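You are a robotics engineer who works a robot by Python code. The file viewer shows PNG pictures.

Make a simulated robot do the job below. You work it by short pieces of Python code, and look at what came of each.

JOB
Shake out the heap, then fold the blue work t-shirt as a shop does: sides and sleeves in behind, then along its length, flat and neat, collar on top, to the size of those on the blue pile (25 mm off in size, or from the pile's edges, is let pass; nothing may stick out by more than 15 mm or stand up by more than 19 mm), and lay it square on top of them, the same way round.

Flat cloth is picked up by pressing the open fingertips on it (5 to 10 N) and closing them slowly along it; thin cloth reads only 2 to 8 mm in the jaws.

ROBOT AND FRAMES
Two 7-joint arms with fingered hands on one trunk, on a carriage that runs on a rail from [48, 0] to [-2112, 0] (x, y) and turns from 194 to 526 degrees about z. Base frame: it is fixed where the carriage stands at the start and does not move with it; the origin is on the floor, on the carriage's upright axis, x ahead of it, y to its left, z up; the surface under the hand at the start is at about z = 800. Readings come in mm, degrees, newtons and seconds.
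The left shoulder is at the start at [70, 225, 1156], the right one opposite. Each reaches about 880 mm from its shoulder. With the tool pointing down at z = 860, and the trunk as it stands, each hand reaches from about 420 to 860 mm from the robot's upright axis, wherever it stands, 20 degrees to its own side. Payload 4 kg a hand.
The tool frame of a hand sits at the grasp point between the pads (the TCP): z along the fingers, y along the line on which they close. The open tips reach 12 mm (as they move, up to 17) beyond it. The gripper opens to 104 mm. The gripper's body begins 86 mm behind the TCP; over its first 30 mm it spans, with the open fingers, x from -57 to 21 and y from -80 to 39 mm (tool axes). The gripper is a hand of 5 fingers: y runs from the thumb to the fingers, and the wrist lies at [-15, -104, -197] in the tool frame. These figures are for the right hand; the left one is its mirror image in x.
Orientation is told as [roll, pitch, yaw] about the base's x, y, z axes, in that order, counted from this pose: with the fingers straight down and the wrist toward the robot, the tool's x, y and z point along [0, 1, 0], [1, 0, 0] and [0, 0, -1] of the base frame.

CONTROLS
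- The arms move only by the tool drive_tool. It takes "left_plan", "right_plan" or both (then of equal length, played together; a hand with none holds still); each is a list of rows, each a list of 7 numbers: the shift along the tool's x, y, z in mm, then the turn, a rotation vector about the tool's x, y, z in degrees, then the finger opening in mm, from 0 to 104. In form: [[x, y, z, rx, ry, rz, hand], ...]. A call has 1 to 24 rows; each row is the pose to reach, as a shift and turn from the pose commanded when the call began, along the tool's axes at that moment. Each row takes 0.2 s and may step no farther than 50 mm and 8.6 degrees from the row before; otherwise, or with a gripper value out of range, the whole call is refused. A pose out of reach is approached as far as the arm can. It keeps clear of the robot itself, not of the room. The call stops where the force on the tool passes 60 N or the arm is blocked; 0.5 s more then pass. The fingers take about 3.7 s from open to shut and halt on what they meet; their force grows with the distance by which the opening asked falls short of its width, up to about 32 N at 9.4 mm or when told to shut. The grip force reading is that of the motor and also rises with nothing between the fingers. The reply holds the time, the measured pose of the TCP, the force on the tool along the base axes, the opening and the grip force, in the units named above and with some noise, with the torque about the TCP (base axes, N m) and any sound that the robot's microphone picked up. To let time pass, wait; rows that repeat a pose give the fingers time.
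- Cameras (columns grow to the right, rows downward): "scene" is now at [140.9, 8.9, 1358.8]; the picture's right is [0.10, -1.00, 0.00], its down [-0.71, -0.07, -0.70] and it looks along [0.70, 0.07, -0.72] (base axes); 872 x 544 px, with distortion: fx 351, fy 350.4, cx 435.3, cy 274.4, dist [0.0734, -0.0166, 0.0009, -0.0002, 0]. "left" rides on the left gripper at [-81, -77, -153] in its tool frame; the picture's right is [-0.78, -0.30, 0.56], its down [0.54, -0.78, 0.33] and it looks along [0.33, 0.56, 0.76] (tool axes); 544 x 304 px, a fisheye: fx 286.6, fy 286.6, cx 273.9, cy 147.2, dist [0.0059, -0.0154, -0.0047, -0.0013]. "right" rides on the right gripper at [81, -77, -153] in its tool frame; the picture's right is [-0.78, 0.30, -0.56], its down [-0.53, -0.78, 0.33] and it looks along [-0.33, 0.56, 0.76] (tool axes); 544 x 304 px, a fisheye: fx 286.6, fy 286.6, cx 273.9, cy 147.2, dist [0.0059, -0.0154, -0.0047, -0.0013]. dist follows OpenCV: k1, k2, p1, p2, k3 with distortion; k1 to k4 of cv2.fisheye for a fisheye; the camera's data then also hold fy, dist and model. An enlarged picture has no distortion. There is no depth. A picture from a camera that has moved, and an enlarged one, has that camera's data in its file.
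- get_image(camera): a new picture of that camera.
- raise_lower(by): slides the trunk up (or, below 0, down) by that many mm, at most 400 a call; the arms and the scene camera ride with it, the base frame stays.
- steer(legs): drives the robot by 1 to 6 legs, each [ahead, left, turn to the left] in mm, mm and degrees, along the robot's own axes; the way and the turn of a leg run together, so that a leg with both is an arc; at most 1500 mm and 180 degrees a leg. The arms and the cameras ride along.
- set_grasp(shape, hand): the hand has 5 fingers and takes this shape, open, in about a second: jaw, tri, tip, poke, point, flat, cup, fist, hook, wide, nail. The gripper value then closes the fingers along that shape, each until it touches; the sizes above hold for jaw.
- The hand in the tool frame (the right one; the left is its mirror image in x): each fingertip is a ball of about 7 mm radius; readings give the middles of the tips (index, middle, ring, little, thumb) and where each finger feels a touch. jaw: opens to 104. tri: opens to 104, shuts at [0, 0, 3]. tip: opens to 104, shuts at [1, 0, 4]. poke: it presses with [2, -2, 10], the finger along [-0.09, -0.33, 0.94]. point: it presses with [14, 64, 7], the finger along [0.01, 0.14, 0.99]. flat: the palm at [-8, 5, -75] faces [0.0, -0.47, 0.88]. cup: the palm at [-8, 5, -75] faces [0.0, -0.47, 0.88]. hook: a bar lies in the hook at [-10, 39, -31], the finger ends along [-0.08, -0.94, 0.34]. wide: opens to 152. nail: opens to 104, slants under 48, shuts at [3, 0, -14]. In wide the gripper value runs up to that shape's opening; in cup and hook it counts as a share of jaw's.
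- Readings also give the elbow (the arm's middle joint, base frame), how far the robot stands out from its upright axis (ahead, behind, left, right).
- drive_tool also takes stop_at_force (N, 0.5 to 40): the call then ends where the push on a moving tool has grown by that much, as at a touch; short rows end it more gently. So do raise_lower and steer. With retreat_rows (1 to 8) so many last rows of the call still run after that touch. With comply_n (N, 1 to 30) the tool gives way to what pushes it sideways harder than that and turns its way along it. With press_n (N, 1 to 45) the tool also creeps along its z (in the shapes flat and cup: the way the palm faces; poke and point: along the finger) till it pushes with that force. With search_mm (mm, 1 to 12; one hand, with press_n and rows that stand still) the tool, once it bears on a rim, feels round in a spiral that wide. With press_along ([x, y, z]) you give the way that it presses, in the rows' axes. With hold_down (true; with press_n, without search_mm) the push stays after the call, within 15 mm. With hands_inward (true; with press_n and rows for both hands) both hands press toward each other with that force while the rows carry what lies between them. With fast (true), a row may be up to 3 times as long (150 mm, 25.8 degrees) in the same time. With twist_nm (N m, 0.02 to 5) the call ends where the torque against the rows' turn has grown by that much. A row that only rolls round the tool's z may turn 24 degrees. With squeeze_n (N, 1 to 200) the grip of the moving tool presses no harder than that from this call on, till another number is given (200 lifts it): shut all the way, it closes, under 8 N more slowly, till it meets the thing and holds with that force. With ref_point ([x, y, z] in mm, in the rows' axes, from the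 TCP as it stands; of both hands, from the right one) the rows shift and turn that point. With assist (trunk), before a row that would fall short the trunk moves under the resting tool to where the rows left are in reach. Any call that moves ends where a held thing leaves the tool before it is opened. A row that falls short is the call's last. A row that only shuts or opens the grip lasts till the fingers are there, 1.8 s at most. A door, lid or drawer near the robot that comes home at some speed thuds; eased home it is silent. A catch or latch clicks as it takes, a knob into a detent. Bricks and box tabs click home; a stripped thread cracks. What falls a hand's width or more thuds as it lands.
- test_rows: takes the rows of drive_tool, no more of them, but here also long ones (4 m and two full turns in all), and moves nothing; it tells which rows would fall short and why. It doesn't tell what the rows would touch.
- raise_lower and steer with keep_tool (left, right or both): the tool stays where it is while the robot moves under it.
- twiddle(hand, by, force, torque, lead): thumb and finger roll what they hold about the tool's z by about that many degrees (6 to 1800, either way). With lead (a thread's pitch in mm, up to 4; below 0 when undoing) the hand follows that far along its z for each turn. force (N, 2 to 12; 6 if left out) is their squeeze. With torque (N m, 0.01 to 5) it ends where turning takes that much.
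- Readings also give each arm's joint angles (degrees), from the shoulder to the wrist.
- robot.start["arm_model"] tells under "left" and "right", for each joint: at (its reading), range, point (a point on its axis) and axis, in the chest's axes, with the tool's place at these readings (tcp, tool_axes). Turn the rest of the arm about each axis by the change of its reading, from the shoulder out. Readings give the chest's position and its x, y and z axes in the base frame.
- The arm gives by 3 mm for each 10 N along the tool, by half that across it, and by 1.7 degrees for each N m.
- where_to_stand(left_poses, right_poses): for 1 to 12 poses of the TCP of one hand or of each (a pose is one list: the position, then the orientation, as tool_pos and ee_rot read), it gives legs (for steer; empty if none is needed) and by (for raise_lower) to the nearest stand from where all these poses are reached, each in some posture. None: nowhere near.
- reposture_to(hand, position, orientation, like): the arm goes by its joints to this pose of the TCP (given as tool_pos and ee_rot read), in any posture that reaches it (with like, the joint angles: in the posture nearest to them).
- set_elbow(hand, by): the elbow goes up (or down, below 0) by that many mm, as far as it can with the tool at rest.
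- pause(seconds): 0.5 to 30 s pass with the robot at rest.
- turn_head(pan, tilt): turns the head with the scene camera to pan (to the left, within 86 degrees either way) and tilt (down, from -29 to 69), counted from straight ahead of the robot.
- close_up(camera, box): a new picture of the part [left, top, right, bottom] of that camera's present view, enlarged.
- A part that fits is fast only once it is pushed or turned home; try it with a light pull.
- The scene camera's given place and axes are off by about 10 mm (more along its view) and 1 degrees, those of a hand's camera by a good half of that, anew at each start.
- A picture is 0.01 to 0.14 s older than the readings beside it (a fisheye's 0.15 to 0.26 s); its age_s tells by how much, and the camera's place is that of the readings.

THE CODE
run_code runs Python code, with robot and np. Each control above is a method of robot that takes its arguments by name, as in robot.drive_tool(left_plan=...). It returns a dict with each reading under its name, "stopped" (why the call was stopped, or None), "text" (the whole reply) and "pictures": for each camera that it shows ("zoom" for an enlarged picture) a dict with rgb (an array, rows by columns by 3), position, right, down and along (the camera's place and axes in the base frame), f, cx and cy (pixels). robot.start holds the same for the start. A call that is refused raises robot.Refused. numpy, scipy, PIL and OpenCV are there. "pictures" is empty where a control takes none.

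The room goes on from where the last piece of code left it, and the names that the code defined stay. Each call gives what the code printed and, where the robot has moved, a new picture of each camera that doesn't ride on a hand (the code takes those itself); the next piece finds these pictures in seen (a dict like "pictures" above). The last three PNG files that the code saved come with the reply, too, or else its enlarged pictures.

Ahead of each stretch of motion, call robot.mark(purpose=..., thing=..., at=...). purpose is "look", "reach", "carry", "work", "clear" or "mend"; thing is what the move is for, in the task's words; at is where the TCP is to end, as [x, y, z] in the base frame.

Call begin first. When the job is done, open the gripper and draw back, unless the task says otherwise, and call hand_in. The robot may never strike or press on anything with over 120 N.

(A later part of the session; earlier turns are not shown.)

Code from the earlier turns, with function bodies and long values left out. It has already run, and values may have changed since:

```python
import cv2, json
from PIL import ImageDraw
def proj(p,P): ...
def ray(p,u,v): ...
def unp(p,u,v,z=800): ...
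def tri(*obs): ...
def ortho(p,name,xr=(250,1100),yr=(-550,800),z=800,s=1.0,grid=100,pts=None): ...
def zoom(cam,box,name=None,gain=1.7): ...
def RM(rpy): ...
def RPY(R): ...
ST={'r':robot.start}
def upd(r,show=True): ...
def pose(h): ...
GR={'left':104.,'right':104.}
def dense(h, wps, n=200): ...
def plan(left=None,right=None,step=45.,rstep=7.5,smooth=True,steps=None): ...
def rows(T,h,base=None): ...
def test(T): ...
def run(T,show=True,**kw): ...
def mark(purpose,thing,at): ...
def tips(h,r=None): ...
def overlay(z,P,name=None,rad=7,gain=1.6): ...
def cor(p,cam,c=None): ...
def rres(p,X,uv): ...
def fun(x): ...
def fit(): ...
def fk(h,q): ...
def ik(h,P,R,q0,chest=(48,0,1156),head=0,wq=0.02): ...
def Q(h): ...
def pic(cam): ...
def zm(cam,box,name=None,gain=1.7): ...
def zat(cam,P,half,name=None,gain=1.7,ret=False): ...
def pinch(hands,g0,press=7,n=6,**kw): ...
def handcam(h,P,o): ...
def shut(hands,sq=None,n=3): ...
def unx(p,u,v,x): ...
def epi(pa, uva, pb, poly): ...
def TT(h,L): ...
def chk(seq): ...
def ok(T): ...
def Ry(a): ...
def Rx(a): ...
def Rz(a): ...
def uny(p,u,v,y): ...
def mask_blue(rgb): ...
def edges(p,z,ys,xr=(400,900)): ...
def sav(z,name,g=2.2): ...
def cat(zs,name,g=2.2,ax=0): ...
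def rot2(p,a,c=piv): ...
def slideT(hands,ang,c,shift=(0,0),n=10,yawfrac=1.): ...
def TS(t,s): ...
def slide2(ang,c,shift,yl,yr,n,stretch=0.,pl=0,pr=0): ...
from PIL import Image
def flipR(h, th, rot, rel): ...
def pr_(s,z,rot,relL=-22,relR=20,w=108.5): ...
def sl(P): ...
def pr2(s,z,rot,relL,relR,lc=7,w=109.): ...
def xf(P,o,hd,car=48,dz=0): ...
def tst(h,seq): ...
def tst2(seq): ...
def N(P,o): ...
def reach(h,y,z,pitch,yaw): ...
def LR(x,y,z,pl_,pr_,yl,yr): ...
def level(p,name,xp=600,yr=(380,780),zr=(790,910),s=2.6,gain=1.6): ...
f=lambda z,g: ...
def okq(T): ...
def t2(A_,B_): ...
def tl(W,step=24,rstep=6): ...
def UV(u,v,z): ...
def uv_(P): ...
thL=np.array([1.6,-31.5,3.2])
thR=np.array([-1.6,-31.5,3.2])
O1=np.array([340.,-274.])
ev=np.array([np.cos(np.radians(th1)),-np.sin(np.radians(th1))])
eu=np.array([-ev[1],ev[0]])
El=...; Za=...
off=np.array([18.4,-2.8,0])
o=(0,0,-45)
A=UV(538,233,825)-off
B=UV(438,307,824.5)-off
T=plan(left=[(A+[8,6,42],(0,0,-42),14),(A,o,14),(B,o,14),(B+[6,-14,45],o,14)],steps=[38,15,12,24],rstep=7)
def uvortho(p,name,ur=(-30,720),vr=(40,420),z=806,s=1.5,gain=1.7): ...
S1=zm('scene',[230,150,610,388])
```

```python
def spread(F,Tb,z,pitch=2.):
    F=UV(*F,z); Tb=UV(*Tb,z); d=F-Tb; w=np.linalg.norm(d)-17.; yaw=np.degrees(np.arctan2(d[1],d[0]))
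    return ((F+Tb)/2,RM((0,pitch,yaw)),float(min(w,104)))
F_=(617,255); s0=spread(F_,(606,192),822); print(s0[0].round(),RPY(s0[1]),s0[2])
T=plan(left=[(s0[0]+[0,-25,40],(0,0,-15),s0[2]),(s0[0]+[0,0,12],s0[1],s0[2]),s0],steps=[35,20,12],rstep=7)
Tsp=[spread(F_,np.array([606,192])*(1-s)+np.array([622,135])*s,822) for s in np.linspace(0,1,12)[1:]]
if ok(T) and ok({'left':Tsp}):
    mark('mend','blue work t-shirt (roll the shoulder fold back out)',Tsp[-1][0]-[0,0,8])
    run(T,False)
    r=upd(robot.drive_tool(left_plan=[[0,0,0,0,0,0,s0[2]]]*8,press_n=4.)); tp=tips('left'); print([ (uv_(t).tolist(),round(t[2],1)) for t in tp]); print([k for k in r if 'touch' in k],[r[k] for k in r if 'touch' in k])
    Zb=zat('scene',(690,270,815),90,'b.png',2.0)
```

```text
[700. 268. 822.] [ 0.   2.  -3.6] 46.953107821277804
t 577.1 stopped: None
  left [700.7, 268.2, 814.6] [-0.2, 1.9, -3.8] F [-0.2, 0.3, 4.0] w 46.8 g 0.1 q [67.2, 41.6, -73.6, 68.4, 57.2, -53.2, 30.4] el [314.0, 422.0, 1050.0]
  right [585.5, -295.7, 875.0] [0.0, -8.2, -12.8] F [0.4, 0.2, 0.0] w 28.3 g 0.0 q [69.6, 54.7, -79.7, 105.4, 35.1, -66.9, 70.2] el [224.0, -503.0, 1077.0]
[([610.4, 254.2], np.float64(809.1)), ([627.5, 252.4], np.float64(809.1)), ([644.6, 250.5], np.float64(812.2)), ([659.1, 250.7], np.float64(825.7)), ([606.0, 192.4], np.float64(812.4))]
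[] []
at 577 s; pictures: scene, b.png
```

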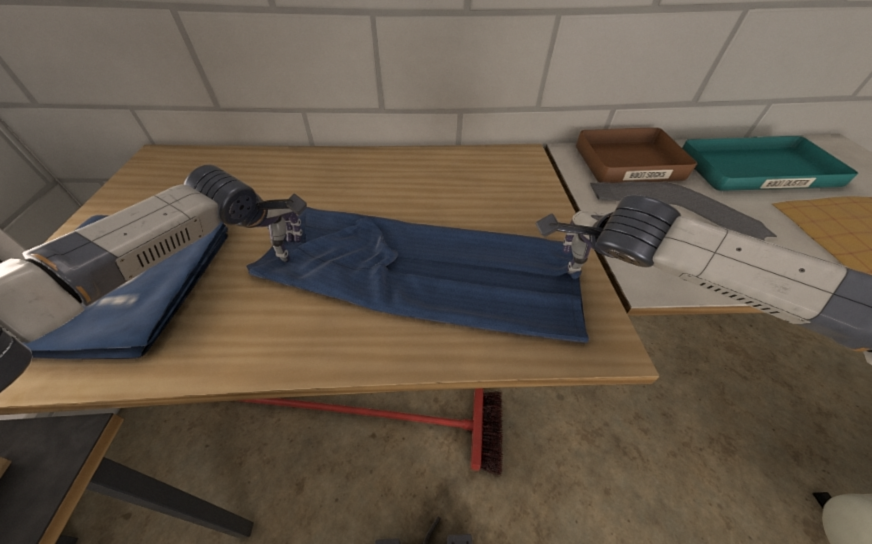

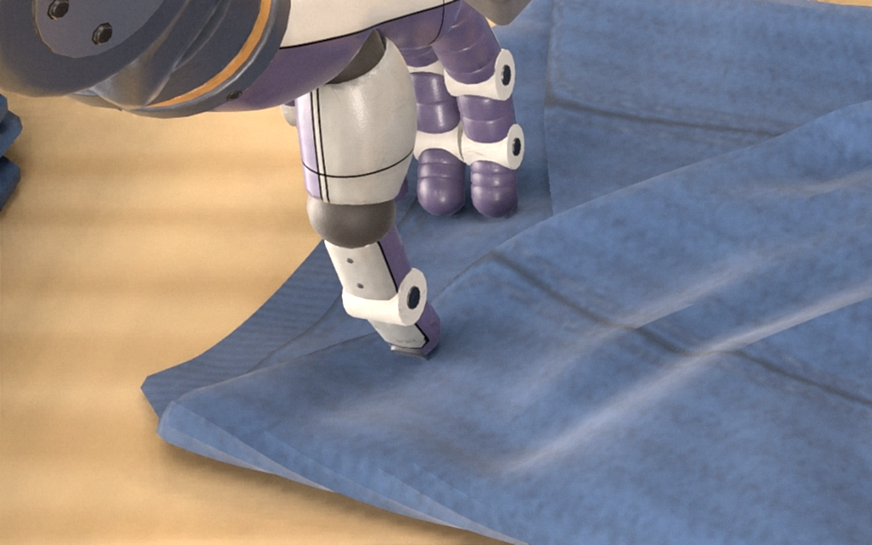

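```python
z0=pose('left')[0][2]
def sp(s): return spread(F_,np.array([606,192])*(1-s)+np.array([622,135])*s,z0,pitch=1.6-1.0*s)
T={'left':[sp(s) for s in np.linspace(0,0.5,7)[1:]]}
r=run(T,press_n=4.); tp=tips('left'); print([ (uv_(t).tolist(),round(t[2],1)) for t in tp])
Zb=zat('scene',(690,270,815),90,'b.png',2.0)
S1=zm('scene',[230,150,610,388]); uvortho(S1,'o.png')
```

```text
t 578.9 stopped: None
  left [686.7, 274.7, 814.4] [0.1, 0.9, -11.3] F [-1.3, -0.4, 5.7] w 69.7 g 9.6 q [65.8, 45.2, -72.9, 71.8, 61.8, -50.0, 21.1] el [300.0, 439.0, 1050.0]
  right [585.2, -295.9, 875.3] [0.1, -8.2, -12.8] F [0.2, 0.0, 0.3] w 28.3 g 0.0 q [69.6, 54.7, -79.7, 105.4, 35.1, -66.9, 70.2] el [224.0, -503.0, 1077.0]
[([609.8, 250.8], np.float64(810.3)), ([626.3, 251.0], np.float64(809.7)), ([644.1, 249.1], np.float64(813.4)), ([658.9, 251.0], np.float64(825.9)), ([613.0, 169.5], np.float64(811.7))]
at 579 s; pictures: scene, b.png, o.png
```

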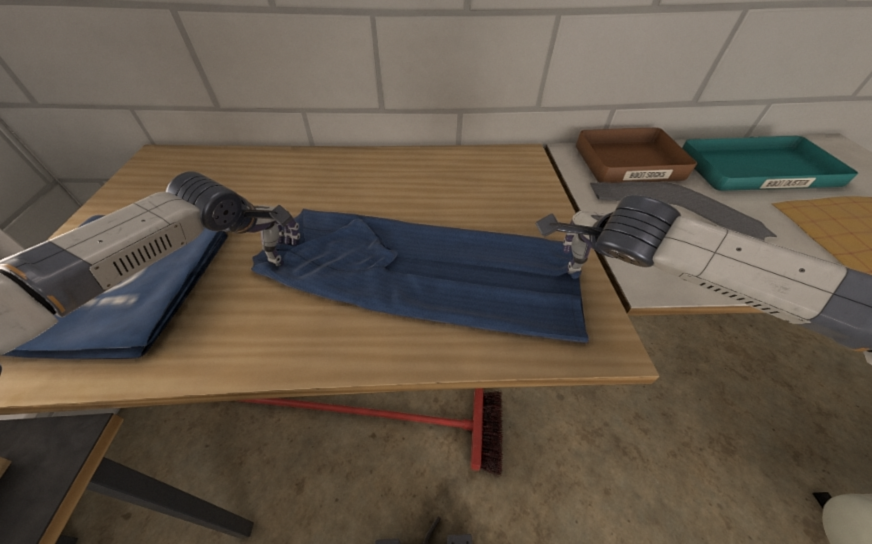

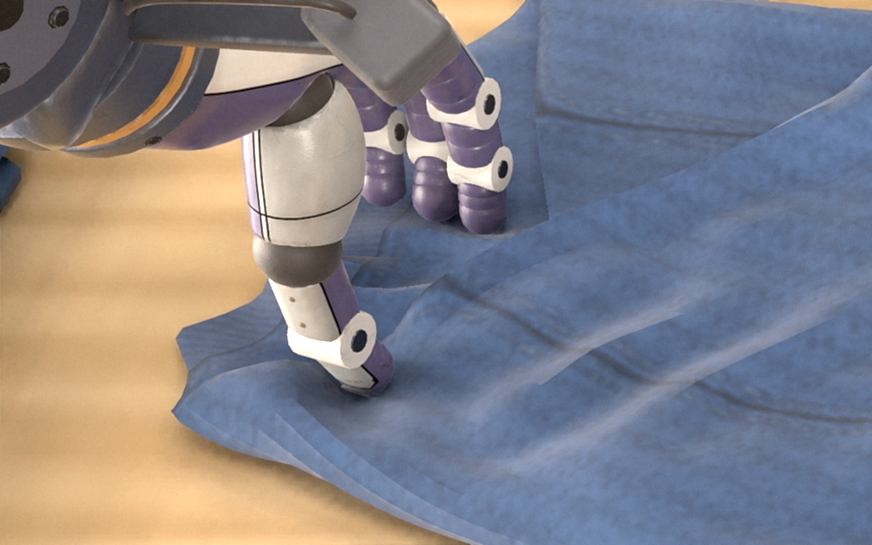

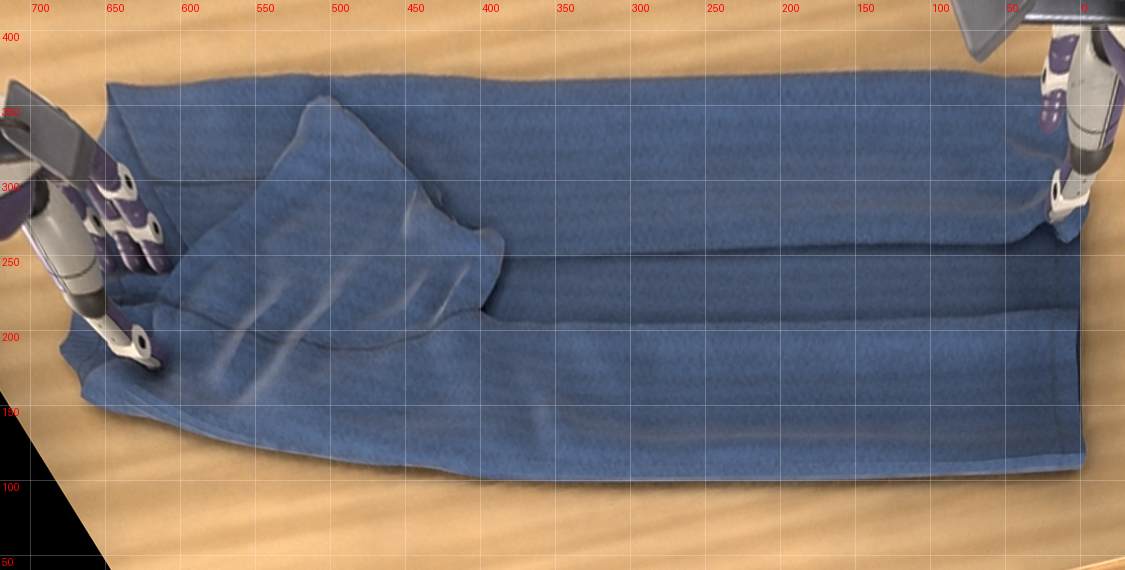

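```python
El2=zat('left',UV(630,180,812),75,'c.png',1.7)
Zc=zat('scene',UV(640,175,812),50,'b.png',2.0)
Zr=zat('right',UV(600,180,812),130,'d.png',1.7)
```

```text
Traceback (most recent call last):
  File "code230", line 3, in <module>
    Zr=zat('right',UV(600,180,812),130,'d.png',1.7)
  File "code9", line 10, in zat
    return zm(cam,[max(0,u-w*a),max(0,v-w),min(W,u+w*a),min(H,v+w)],name,gain)
  File "code9", line 6, in zm
    def zm(cam,box,name=None,gain=1.7): return cor(zoom(cam,box,name,gain),cam)
                                                   ~~~~^^^^^^^^^^^^^^^^^^^
  File "code3", line 3, in zoom
    z=robot.close_up(camera=cam,box=[float(b) for b in box])['pictures']['zoom']
      ~~~~~~~~~~~~~~^^^^^^^^^^^^^^^^^^^^^^^^^^^^^^^^^^^^^^^^
Refused: -9929.05529067441 is not a number from 0 to 544
at 580 s; pictures: c.png, b.png
```

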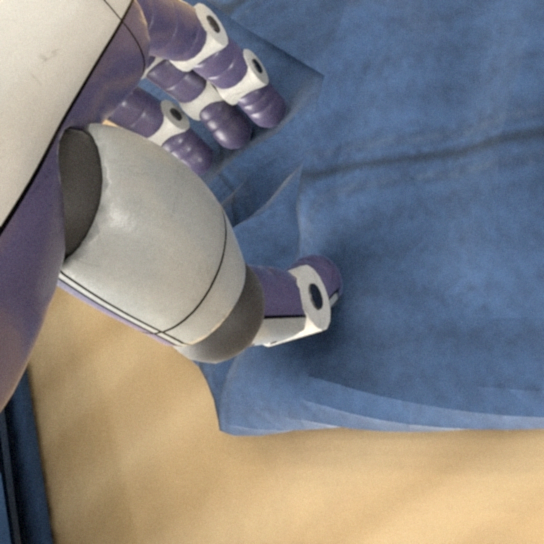

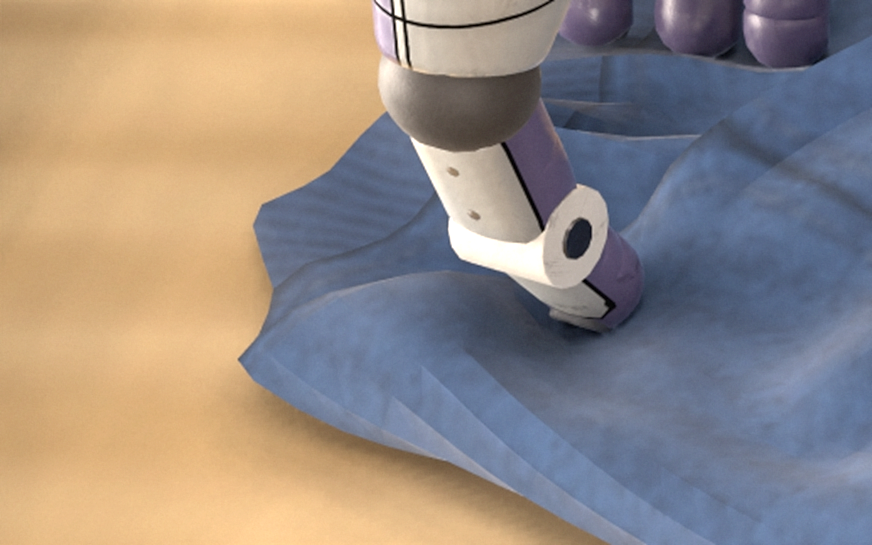

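```python
for nm,a_,b_ in [('corner',(240,360),(222,432)),('flap edge',(273,290),(218,400)),('seam end',(700,135),(302,165))]:
    X,e=tri((Zc,*a_),(El2,*b_)); print(nm,X.round(),uv_(X),e)
for z in (804,812,820): print(z,uv_(unp(Zc,258,207,z)),uv_(unp(El2,350,433,z)),uv_(unp(El2,540,430,z)))
print(ST['r']['text'][:900])
```

```text
corner [643. 334. 809.] [662.1 152.7] [0.4, 0.4]
flap edge [649. 326. 819.] [655.3 160.1] [1.8, 1.8]
seam end [685. 264. 818.] [604.1 210.2] [3.7, 3.7]
804 [682.5 189.9] [622.2 140.6] [573.5 127.4]
812 [675.5 183.2] [617.9 140.3] [571.6 127.8]
820 [668.6 176.5] [613.6 140.1] [569.7 128.1]
time: 578.9
left_tool_pos: [686.7, 274.7, 814.4]
left_ee_rot: [0.1, 0.9, -11.3]
left_wrist_force: [-1.3, -0.4, 5.7]
left_moment: [0.11, 0.19, 0.01]
left_gripper_width: 69.7
left_grasp_force: 9.6
left_shape: jaw
left_fingertips: [[-6.3, 41.6, 3.4], [10.2, 42.5, 4.1], [28.1, 41.2, 0.4], [42.8, 43.5, -12.1], [0.0, -39.5, 3.3]]
left_joint angles: [65.8, 45.2, -72.9, 71.8, 61.8, -50.0, 21.1]
left_elbow: [300.0, 439.0, 1050.0]
right_tool_pos: [585.2, -295.9, 875.3]
right_ee_rot: [0.1, -8.2, -12.8]
right_wrist_force: [0.2, 0.0, 0.3]
right_moment: [-0.02, 0.03, -0.01]
right_gripper_width: 28.3
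right_grasp_force: 0.0
right_shape: jaw
right_fingertips: [[6.2, 21.9, 4.4], [-10.6, 21.8, 3.0], [-28.2, 22.8, -0.2], [-42.2, 23.9, -11.7], [0.4, -23.2, 3.7]]
right_joint angles: [69.6, 54.7, -79.7, 105.4, 35.1, -66.9, 70.2]
right_elbow: [224.0, -503.0, 1077.0]
left joints allow a turn about the tool's z o
at 580 s; pictures: none, as the robot has not moved
```

```python
z0=pose('left')[0][2]-0.3
T={'left':[sp(s) for s in np.linspace(0.5,1,9)[1:]]}
r=run(T); tp=tips('left'); print([ (uv_(t).tolist(),round(t[2],1)) for t in tp])
Zb=zat('scene',(680,270,815),90,'b.png',2.0)
S1=zm('scene',[230,150,610,388]); uvortho(S1,'o.png')
```

```text
t 581.7 stopped: None
  left [674.3, 283.6, 812.7] [0.0, 0.5, -16.0] F [0.4, -0.5, 2.4] w 95.8 g 0.0 q [64.5, 48.1, -72.2, 74.0, 65.8, -48.2, 14.4] el [288.0, 452.0, 1050.0]
  right [585.6, -295.8, 875.1] [0.0, -8.2, -12.8] F [0.3, -0.1, 0.3] w 28.3 g 0.0 q [69.6, 54.7, -79.7, 105.4, 35.1, -66.9, 70.2] el [224.0, -503.0, 1077.0]
[([611.9, 253.3], np.float64(809.0)), ([628.6, 258.6], np.float64(809.0)), ([645.5, 255.2], np.float64(812.5)), ([661.2, 252.7], np.float64(831.1)), ([621.7, 133.5], np.float64(812.3))]
at 582 s; pictures: scene, b.png, o.png
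```

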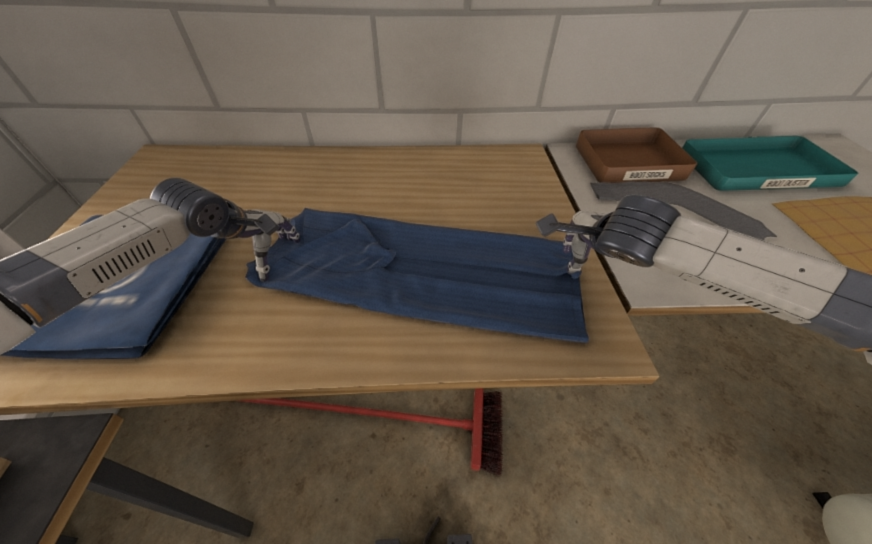

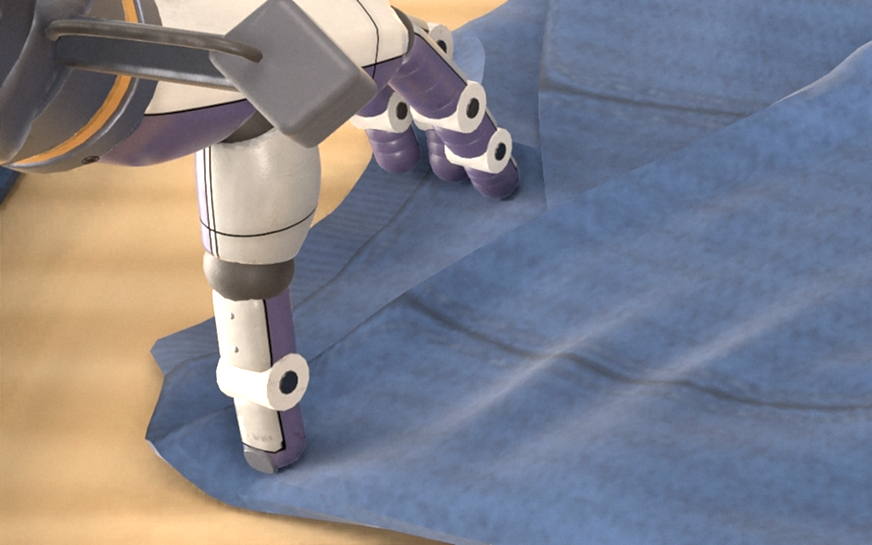

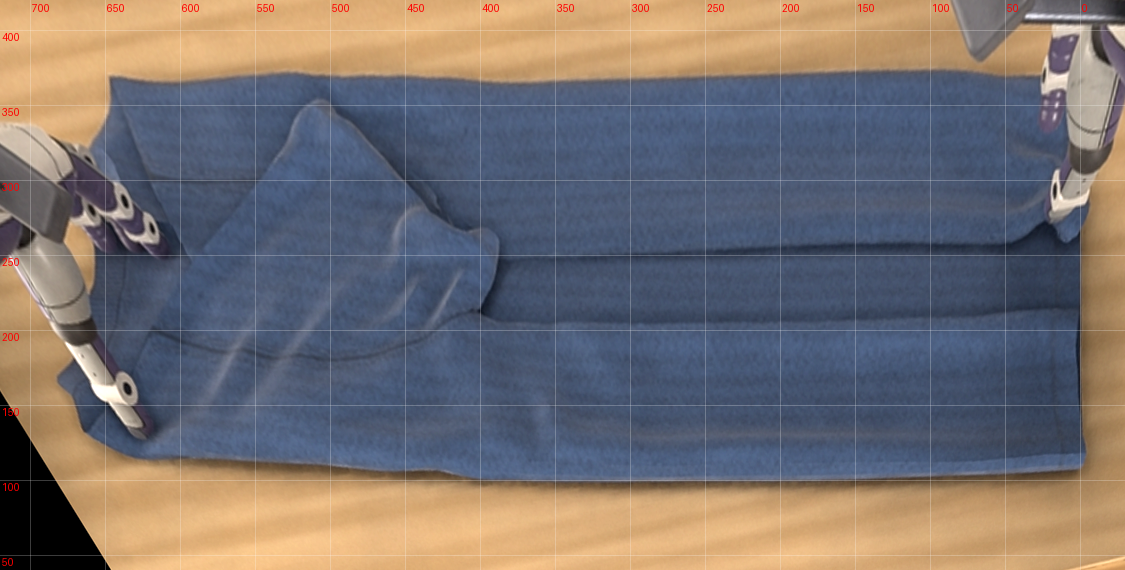

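```python
PL,RL=pose('left')
mark('clear','blue work t-shirt',(700,330,900))
T=plan(left=[(PL+[0,0,20],RL,100),((690,320,895),(0,-10,0),60)],steps=[12,28])
if ok(T): run(T,False)
S1=zm('scene',[230,150,610,388]); uvortho(S1,'o.png')
El2=zat('left',UV(580,220,812),160,'c.png',1.7)
Zb=zat('scene',(690,220,815),130,'b.png',2.0)
```

```text
at 583 s; pictures: scene, o.png, c.png, b.png
```

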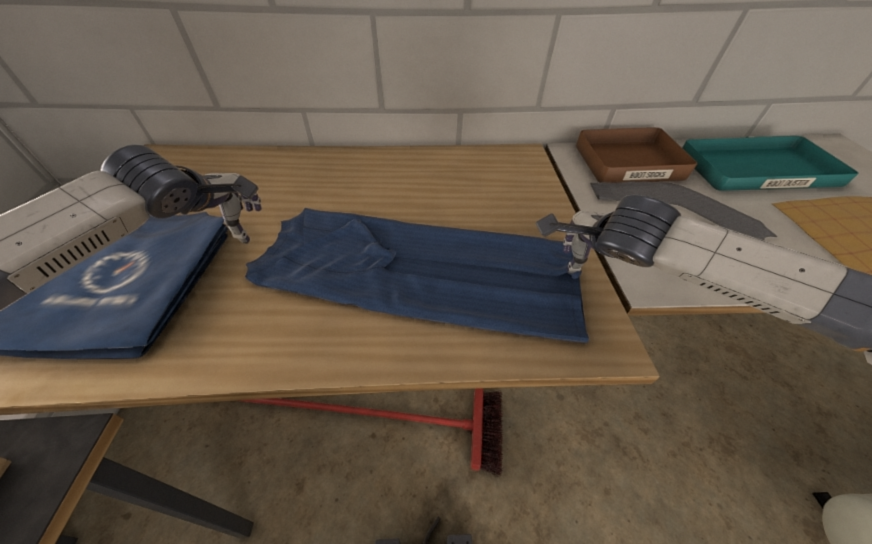

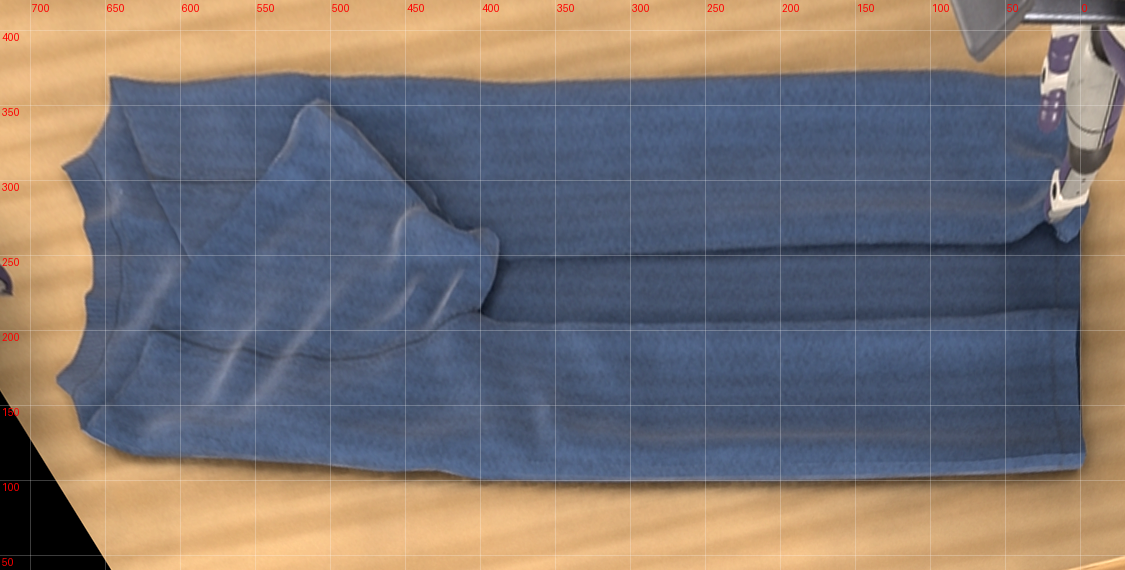

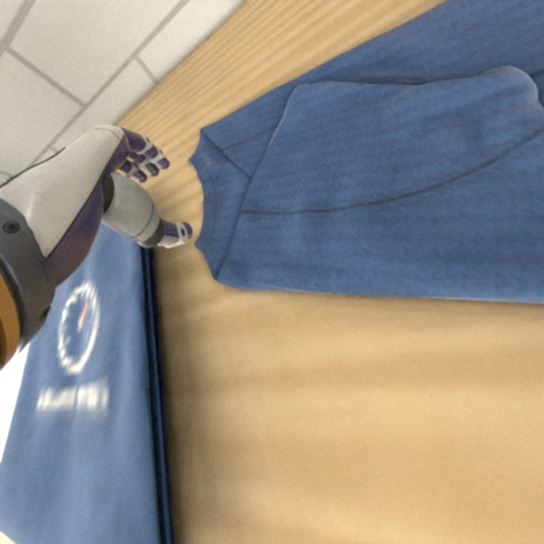

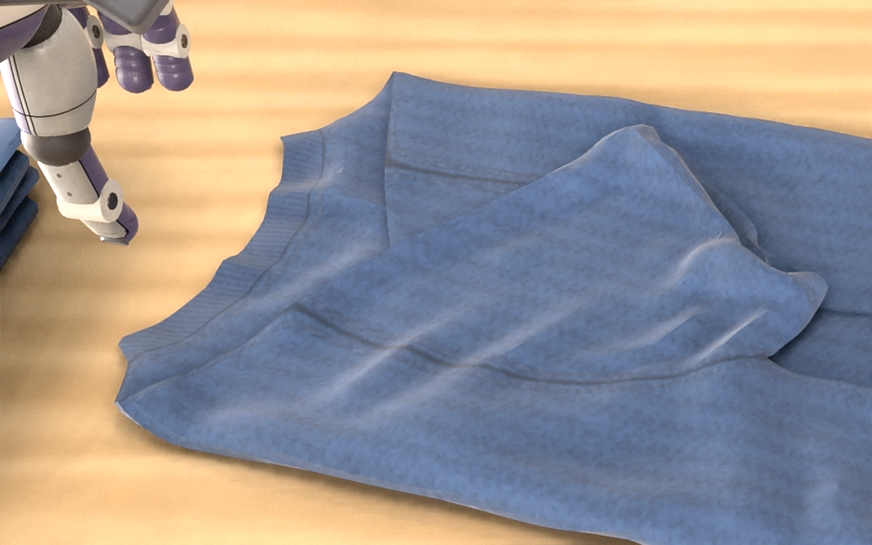

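```python
def dirv(a): return np.array([np.cos(np.radians(a)),np.sin(np.radians(a))])
def place(B,al,uv,uvB=(55,128)):
    e1=dirv(al); e2=np.array([e1[1],-e1[0]]); return np.array(B)+e1*(uv[0]-uvB[0])+e2*(uv[1]-uvB[1])
def thumb(h,xy,z,pitch,yaw):
    R=RM((0,pitch,yaw)); return np.r_[xy,z]-R@(thL if h=='left' else thR),R
B0=UV(55,128,0)[:2]; B1=np.array([400.,80.]); uvA=(603,337); uvB2=(52,335)
def st1(s): al=76.5+(30-76.5)*s; B=B0+(B1-B0)*s**1.5; return B,al
seq=[]
for s in (0,.35,.7,1):
    B,al=st1(s); A=place(B,al,uvA); print(s,B.round(),A.round(),place(B,al,(664,120)).round())
    seq.append(((48,0,1148),-28,thumb('left',A,812,-30-8*s,0-12*s),thumb('right',B,812,-22,0+40*s)))
for al in (30,15,0):
    A=place(B1,al,uvA); B=place(B1,al,uvB2); print(al,A.round(),B.round())
    seq.append(((48,0,1148),-28,thumb('left',A,812,-38,-12-(30-al)*0.5),thumb('right',B,812,-22,15-(30-al)*0.3)))
chk(seq)
```

```text
0 [ 477. -250.] [808. 234.] [612. 344.]
0.35 [ 461. -182.] [915. 190.] [757. 351.]
0.7 [432. -57.] [972. 173.] [865. 372.]
1 [400.  80.] [979. 173.] [923. 391.]
30 [979. 173.] [ 501. -101.]
15 [983.  20.] [ 451. -121.]
0 [ 948. -129.] [ 397. -127.]
 l q[35, 79, -61, 94, -5, -39, 101] e0 el[420, 431, 1085] wr[645, 247, 949] r q[59, 37, -89, 118, 5, -57, 73] e0 el[132, -510, 1000] wr[335, -264, 971]
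 l q[49, 61, -63, 67, -1, -26, 87] e0 el[475, 357, 1037] wr[746, 216, 941] r q[60, 32, -92, 119, 7, -52, 67] e0 el[154, -499, 999] wr[326, -229, 971]
 l q[55, 51, -63, 45, -5, -11, 83] e0 el[504, 297, 1025] wr[799, 212, 933] r q[59, 18, -97, 119, 6, -55, 63] e0 el[212, -440, 977] wr[312, -136, 971]
 l q[53, 48, -55, 41, -11, -3, 82] e0 el[503, 287, 1012] wr[805, 224, 925] r q[57, -1, -101, 112, 7, -57, 61] e0 el[266, -341, 959] wr[299, -22, 971]
 l q[53, 48, -55, 41, -11, -3, 82] e0 el[503, 287, 1012] wr[805, 224, 925] r q[59, 17, -92, 110, 7, -57, 67] e0 el[219, -435, 979] wr[366, -151, 971]
 l q[61, 33, -61, 31, -12, -3, 80] e0 el[526, 195, 1012] wr[817, 93, 925] r q[56, 22, -92, 120, 1, -66, 70] e0 el[186, -454, 966] wr[313, -160, 971]
 l q[63, 20, -61, 27, -15, -5, 78] e0 el[523, 115, 1011] wr[793, -35, 925] r q[51, 26, -94, 130, -6, -76, 73] e0 el[159, -460, 949] wr[256, -155, 971]
at 583 s; pictures: none, as the robot has not moved
```

```python
A0=place(B0,76.5,uvA)
mark('reach','blue work t-shirt (turn the strip)',thumb('left',A0,812,-34,0)[0])
r=upd(robot.steer(legs=[[69,19,-26]],keep_tool='both'),False); print(r['robot x, y, heading'],r['stopped'])
pl_,RLp=thumb('left',A0,821,-34,0); pr_2,RRp=thumb('right',B0,821,-24,0)
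T=plan(left=[(pl_+[-10,8,30],RLp,45),(pl_,RLp,45)],right=[(pr_2+[8,-4,26],RRp,45),(pr_2,RRp,45)],steps=[38,15])
if not r['stopped'] and ok(T):
    run(T,False)
    pa=(RM((0,-29,0)).T@np.array([0,0,-1.])).tolist()
    rw=[[0,0,0,0,0,0,45.]]*9
    r=upd(robot.drive_tool(left_plan=rw,right_plan=rw,press_n=4.5,press_along=pa)); print([(uv_(tips(h)[4]),tips(h)[4].round(1)) for h in ('left','right')])
```

```text
[47.2, -0.2, -27.8] None
t 592.1 stopped: None
  left [833.2, 231.6, 831.0] [-0.3, -33.7, 0.3] F [-1.0, -0.9, 4.9] w 43.7 g 0.2 q [55.8, 78.9, -88.0, 93.5, -14.5, -42.1, 115.5] el [431.0, 425.0, 1104.0]
  right [503.4, -248.8, 826.5] [0.2, -24.2, -0.3] F [0.1, -0.5, 4.9] w 44.5 g 0.2 q [55.1, 37.1, -86.7, 117.7, 0.3, -56.5, 73.0] el [122.0, -507.0, 990.0]
[(array([601.3, 339.9]), array([810.9, 231.4, 812. ])), (array([ 56.4, 128.6]), array([ 478.2, -249.2,  811.8]))]
at 592 s; pictures: scene
```

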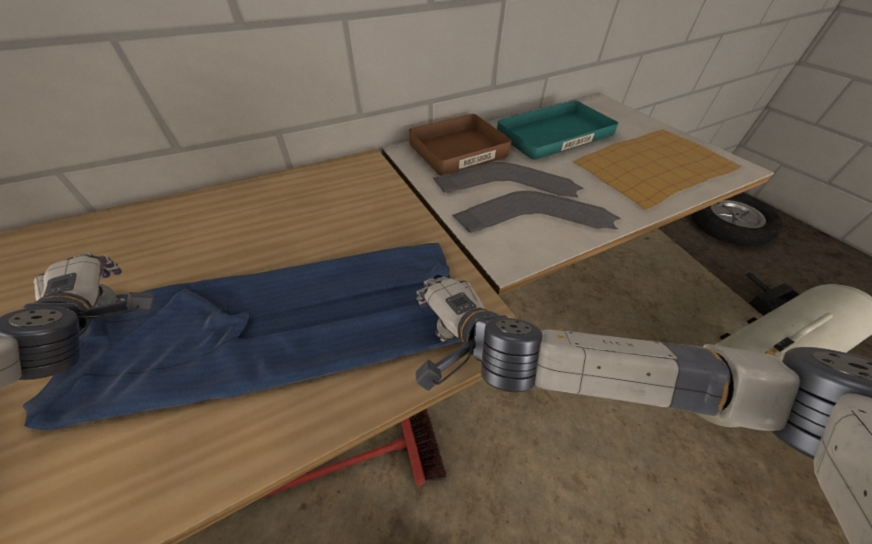

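```python
def thT(h,pts,yaws,dz=-0.5):
    P,R=pose(h); t0=tips(h)[4]; off=R.T@(t0-P); o=RPY(R); L=[]
    for p,yw in zip(pts,yaws):
        Rn=Rz(yw-o[2])@R; L.append((np.r_[p,t0[2]+dz]-Rn@off,Rn,GR[h]))
    return L
tA=tips('left')[4][:2]; tB=tips('right')[4][:2]; ss=np.arange(1,23)/22; ss=ss*ss*(3-2*ss)*0.4+ss*0.6
Bs=[tB+(B1-tB)*s**1.5 for s in ss]
As=[B+rot2(tA-tB,-46.5*s,np.zeros(2))*(1+0.003*min(1,3*s)) for B,s in zip(Bs,ss)]
T={'left':thT('left',As,-14*ss),'right':thT('right',Bs,28*ss**1.5)}
upd(robot.turn_head(pan=28,tilt=52),False)
if ok(T):
    mark('work','blue work t-shirt (turn the strip)',T['right'][-1][0])
    r=run(T)
    ortho(pic('scene'),'o.png',xr=(300,1100),yr=(-400,500),z=806,s=1.1,grid=50)
```

```text
t 598.6 stopped: None
  left [1000.4, 163.6, 831.2] [-0.2, -33.8, -14.1] F [0.0, -0.8, 4.3] w 45.4 g 0.1 q [61.9, 48.4, -75.9, 35.8, -20.5, 0.6, 105.7] el [517.0, 280.0, 1042.0]
  right [420.7, 91.0, 827.4] [-0.2, -23.9, 28.3] F [0.5, -2.8, 8.7] w 44.8 g 0.0 q [47.3, -1.9, -98.3, 112.9, -4.6, -68.6, 63.1] el [237.0, -319.0, 918.0]
at 599 s; pictures: scene, o.png
```

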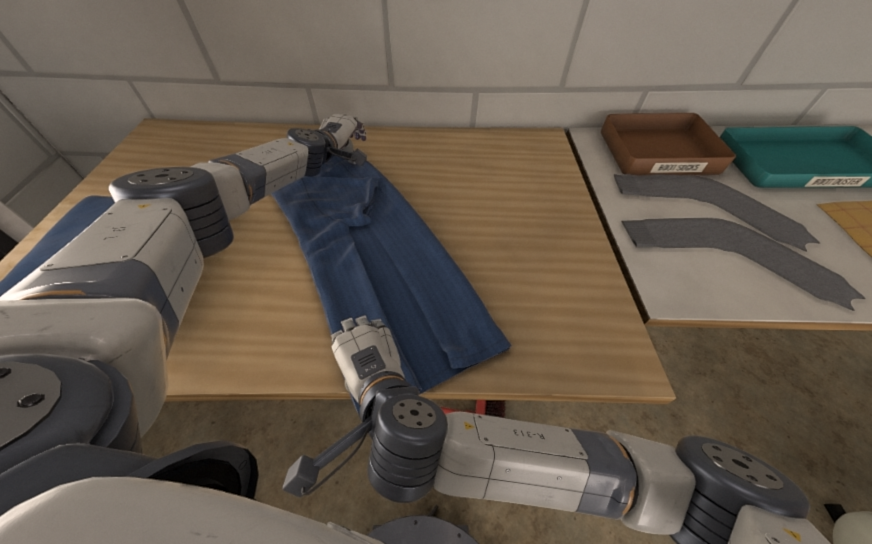

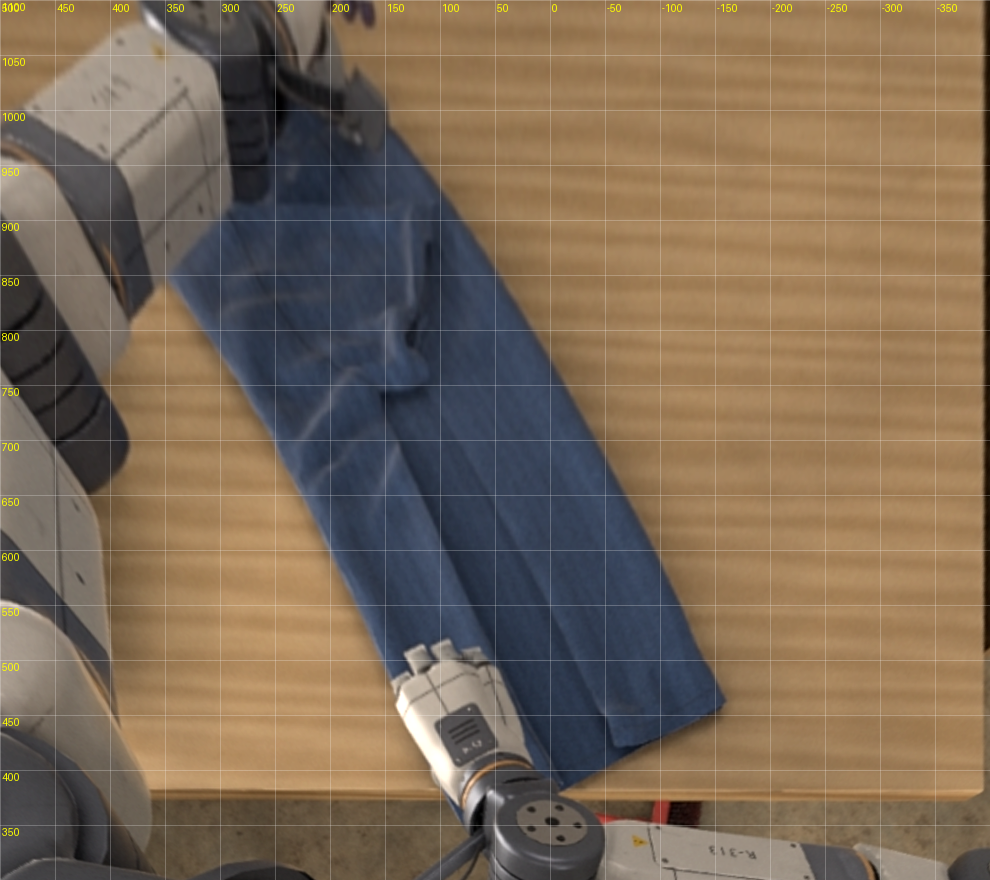

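```python
PR,RR=pose('right'); Bp=np.array([493.,-113.])
p2,R2=thumb('right',Bp,821,-24,12)
T=plan(right=[(PR+[4,-4,24],RR,45),(p2+[-4,12,20],R2,45),(p2,R2,45)],steps=[20,40,14])
mark('reach','blue work t-shirt (turn the strip)',p2)
if ok(T):
    run(T,False)
    r=upd(robot.drive_tool(right_plan=[[0,0,0,0,0,0,45.]]*9,press_n=4.5,press_along=(R2.T@np.array([0,0,-1.])).tolist()),False); print(r['right_wrist_force'],r['left_wrist_force'],tips('right')[4].round(1))
    tA=tips('left')[4][:2]; tB=tips('right')[4][:2]; ss=np.arange(1,17)/16; ss=ss*ss*(3-2*ss)*0.4+ss*0.6
    az=np.degrees(np.arctan2(*(tA-tB)[::-1])); B2=np.array([394.,-132.])
    Bs=[tB+(B2-tB)*s for s in ss]; As=[B+rot2(tA-tB,(0.5-az)*s,np.zeros(2))*(1+0.004*min(1,3*s)) for B,s in zip(Bs,ss)]
    T={'left':thT('left',As,-14-14*ss,0),'right':thT('right',Bs,12-12*ss,0)}
    if r['right_wrist_force'][2]>2.5 and ok(T):
        mark('work','blue work t-shirt (turn the strip)',T['right'][-1][0])
        r=run(T)
        ortho(pic('scene'),'o.png',xr=(300,1100),yr=(-400,500),z=806,s=1.1,grid=50)
```

```text
[0.5, -0.6, 4.4] [0.4, -1.2, 6.1] [ 495.6 -109.8  812.4]
t 607.7 stopped: None
  left [972.9, -135.8, 831.3] [0.3, -33.6, -28.1] F [0.8, 1.5, 8.1] w 45.4 g 0.1 q [69.5, 11.9, -66.3, 6.9, -41.4, 5.9, 107.7] el [520.0, 64.0, 1040.0]
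  right [420.0, -130.3, 828.0] [0.5, -24.1, 0.0] F [1.8, 0.9, 7.0] w 45.1 g 0.0 q [37.4, 25.2, -84.7, 130.0, -14.7, -78.2, 66.8] el [116.0, -434.0, 901.0]
at 608 s; pictures: scene, o.png
```

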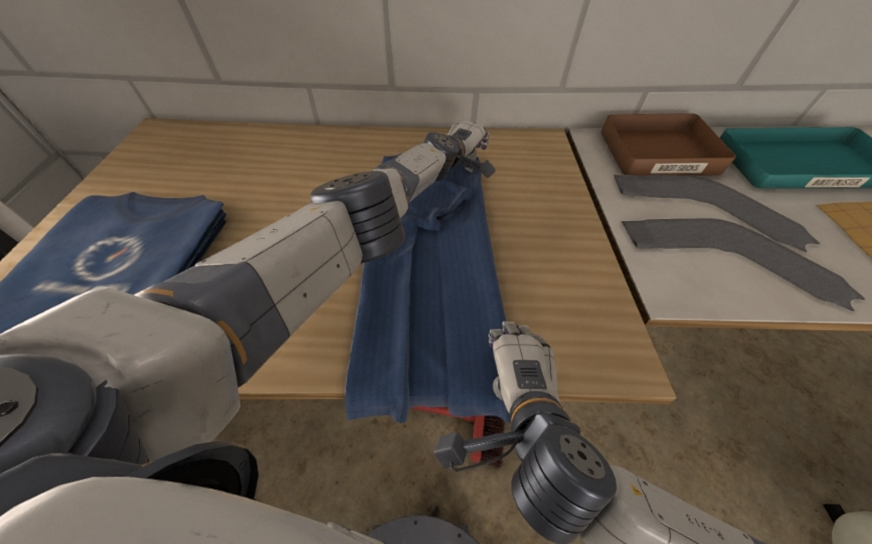

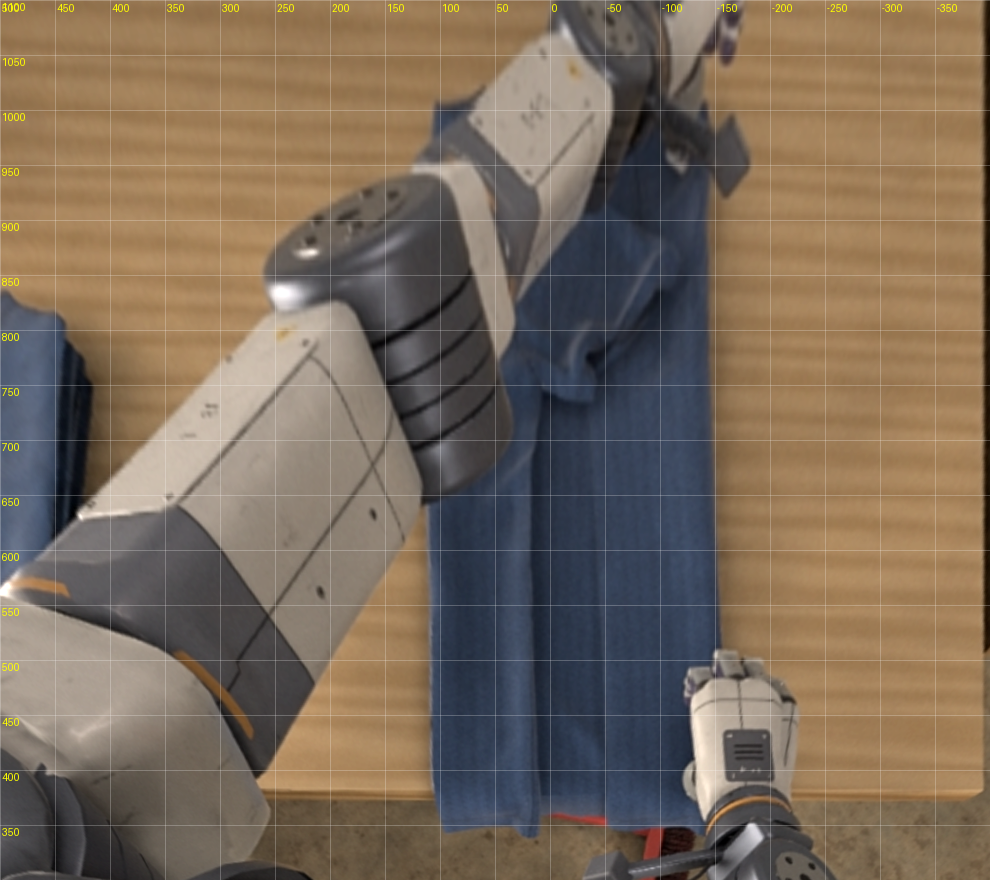

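```python
PL,RL=pose('left'); PR,RR=pose('right')
mark('reach','blue work t-shirt (hem corners)',(368,85,806))
T=plan(left=[(PL+[-10,0,26],RL,48),((660,-125,900),(0,-38,-26),54)],right=[(PR+[0,0,24],RR,48),((425,-295,875),(0,-35,-15),54)],steps=[20,44])
if ok(T):
    run(T,False)
    r=upd(robot.steer(legs=[[-191,-48,27.8]]),False); print(r['robot x, y, heading'],r['stopped'],pose('left')[0],pose('right')[0])
    upd(robot.turn_head(pan=0,tilt=50),False)
    T=plan(left=[((335,100,858),(0,-64,-4),58),((306,88,800),(0,-77,-4),60)],right=[((308,-125,850),(0,-62,6),58),((306,-135,800),(0,-77,4),60)],steps=[38,28])
    if not r['stopped'] and ok(T): run(T)
    S1=zm('scene',[330,120,560,370]); ortho(S1,'o.png',xr=(300,1080),yr=(-250,200),z=806,s=1.3,grid=50)
    El=zat('left',(360,85,795),75); Cr=zat('right',(360,-135,795),75); cat([El,Cr],'c.png',1.6,1)
    Es=zat('scene',(365,-25,795),110,'a.png',2.0)
```

```text
[-150.7, 1.4, -0.3] None [451.9 172.4 894.5] [321.  -88.  871.1]
t 617.5 stopped: None
  left [306.0, 89.0, 800.1] [0.3, -76.8, -4.5] F [0.0, -0.3, 0.0] w 59.4 g 0.1 q [40.1, 32.3, -112.5, 100.7, -80.3, -102.3, 117.0] el [106.0, 390.0, 916.0]
  right [306.1, -135.0, 799.7] [-1.2, -77.1, 5.2] F [0.0, 0.4, -0.4] w 60.8 g 0.0 q [17.6, 41.0, -82.8, 102.2, -96.1, -82.7, 120.9] el [2.0, -434.0, 892.0]
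at 618 s; pictures: scene, o.png, c.png, a.png
```

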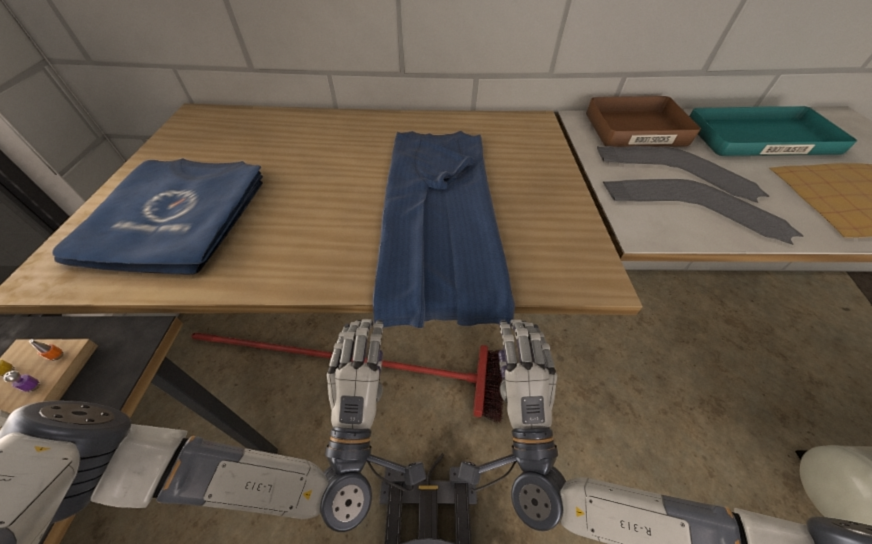

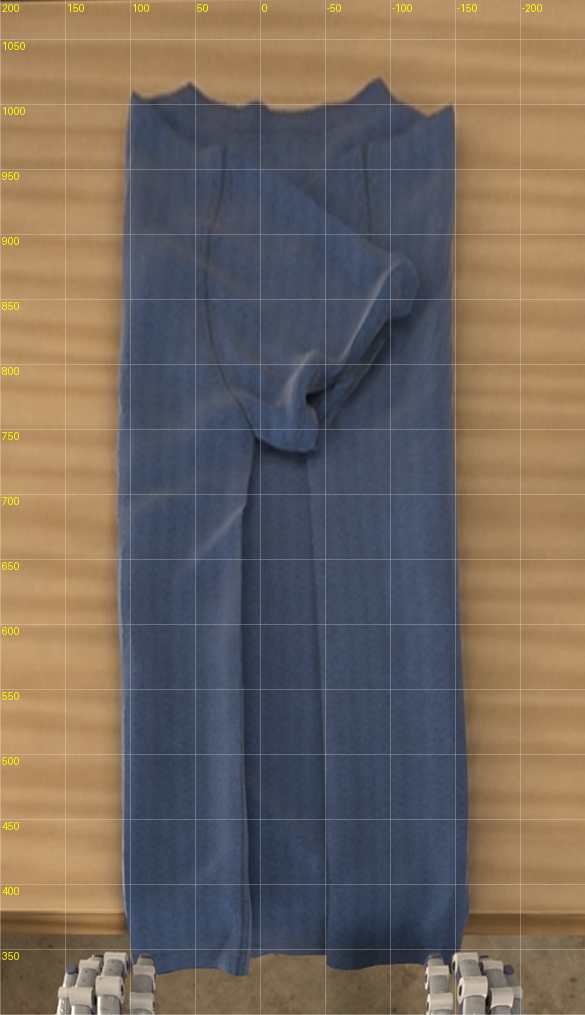

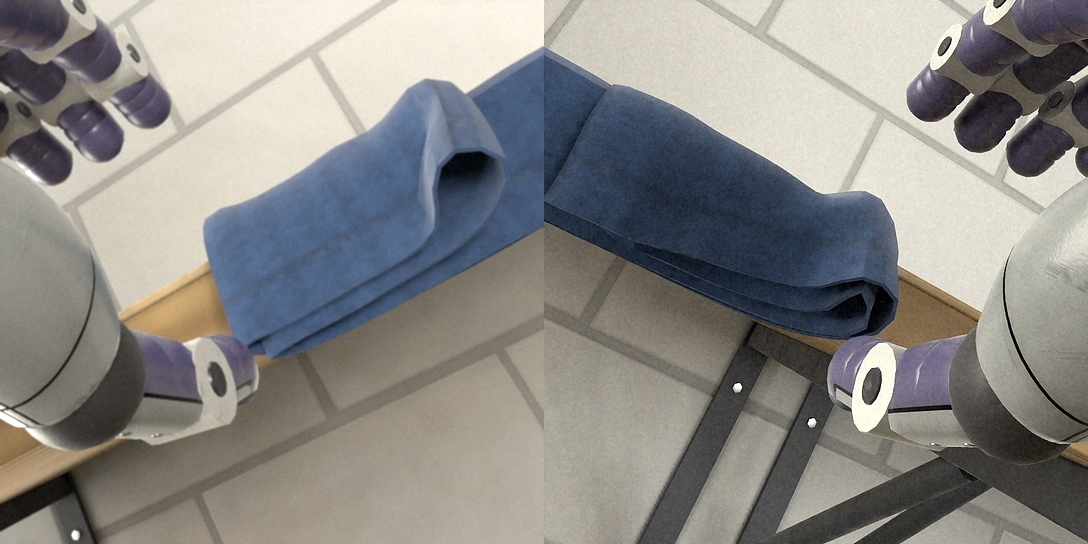

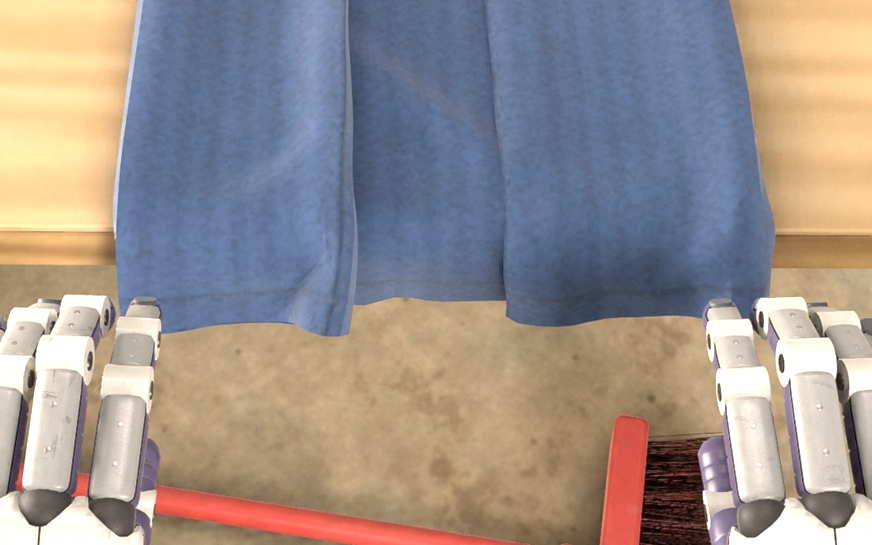

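```python
Zc=zat('scene',(810,-50,815),85,'a.png',2.0)
print('L',tri((El,272,358),(Es,135,335)),'R',tri((Cr,340,325),(Es,765,318)))
Cl=zat('left',(800,-50,815),110); Cr2=zat('right',(800,-50,815),110); cat([Cl,Cr2],'c.png',1.6,1)
```

```text
L (array([356.38,  96.32, 762.68]), [1.7, 1.7]) R (array([ 353.96, -158.77,  779.4 ]), [0.9, 0.9])
at 618 s; pictures: a.png, c.png
```

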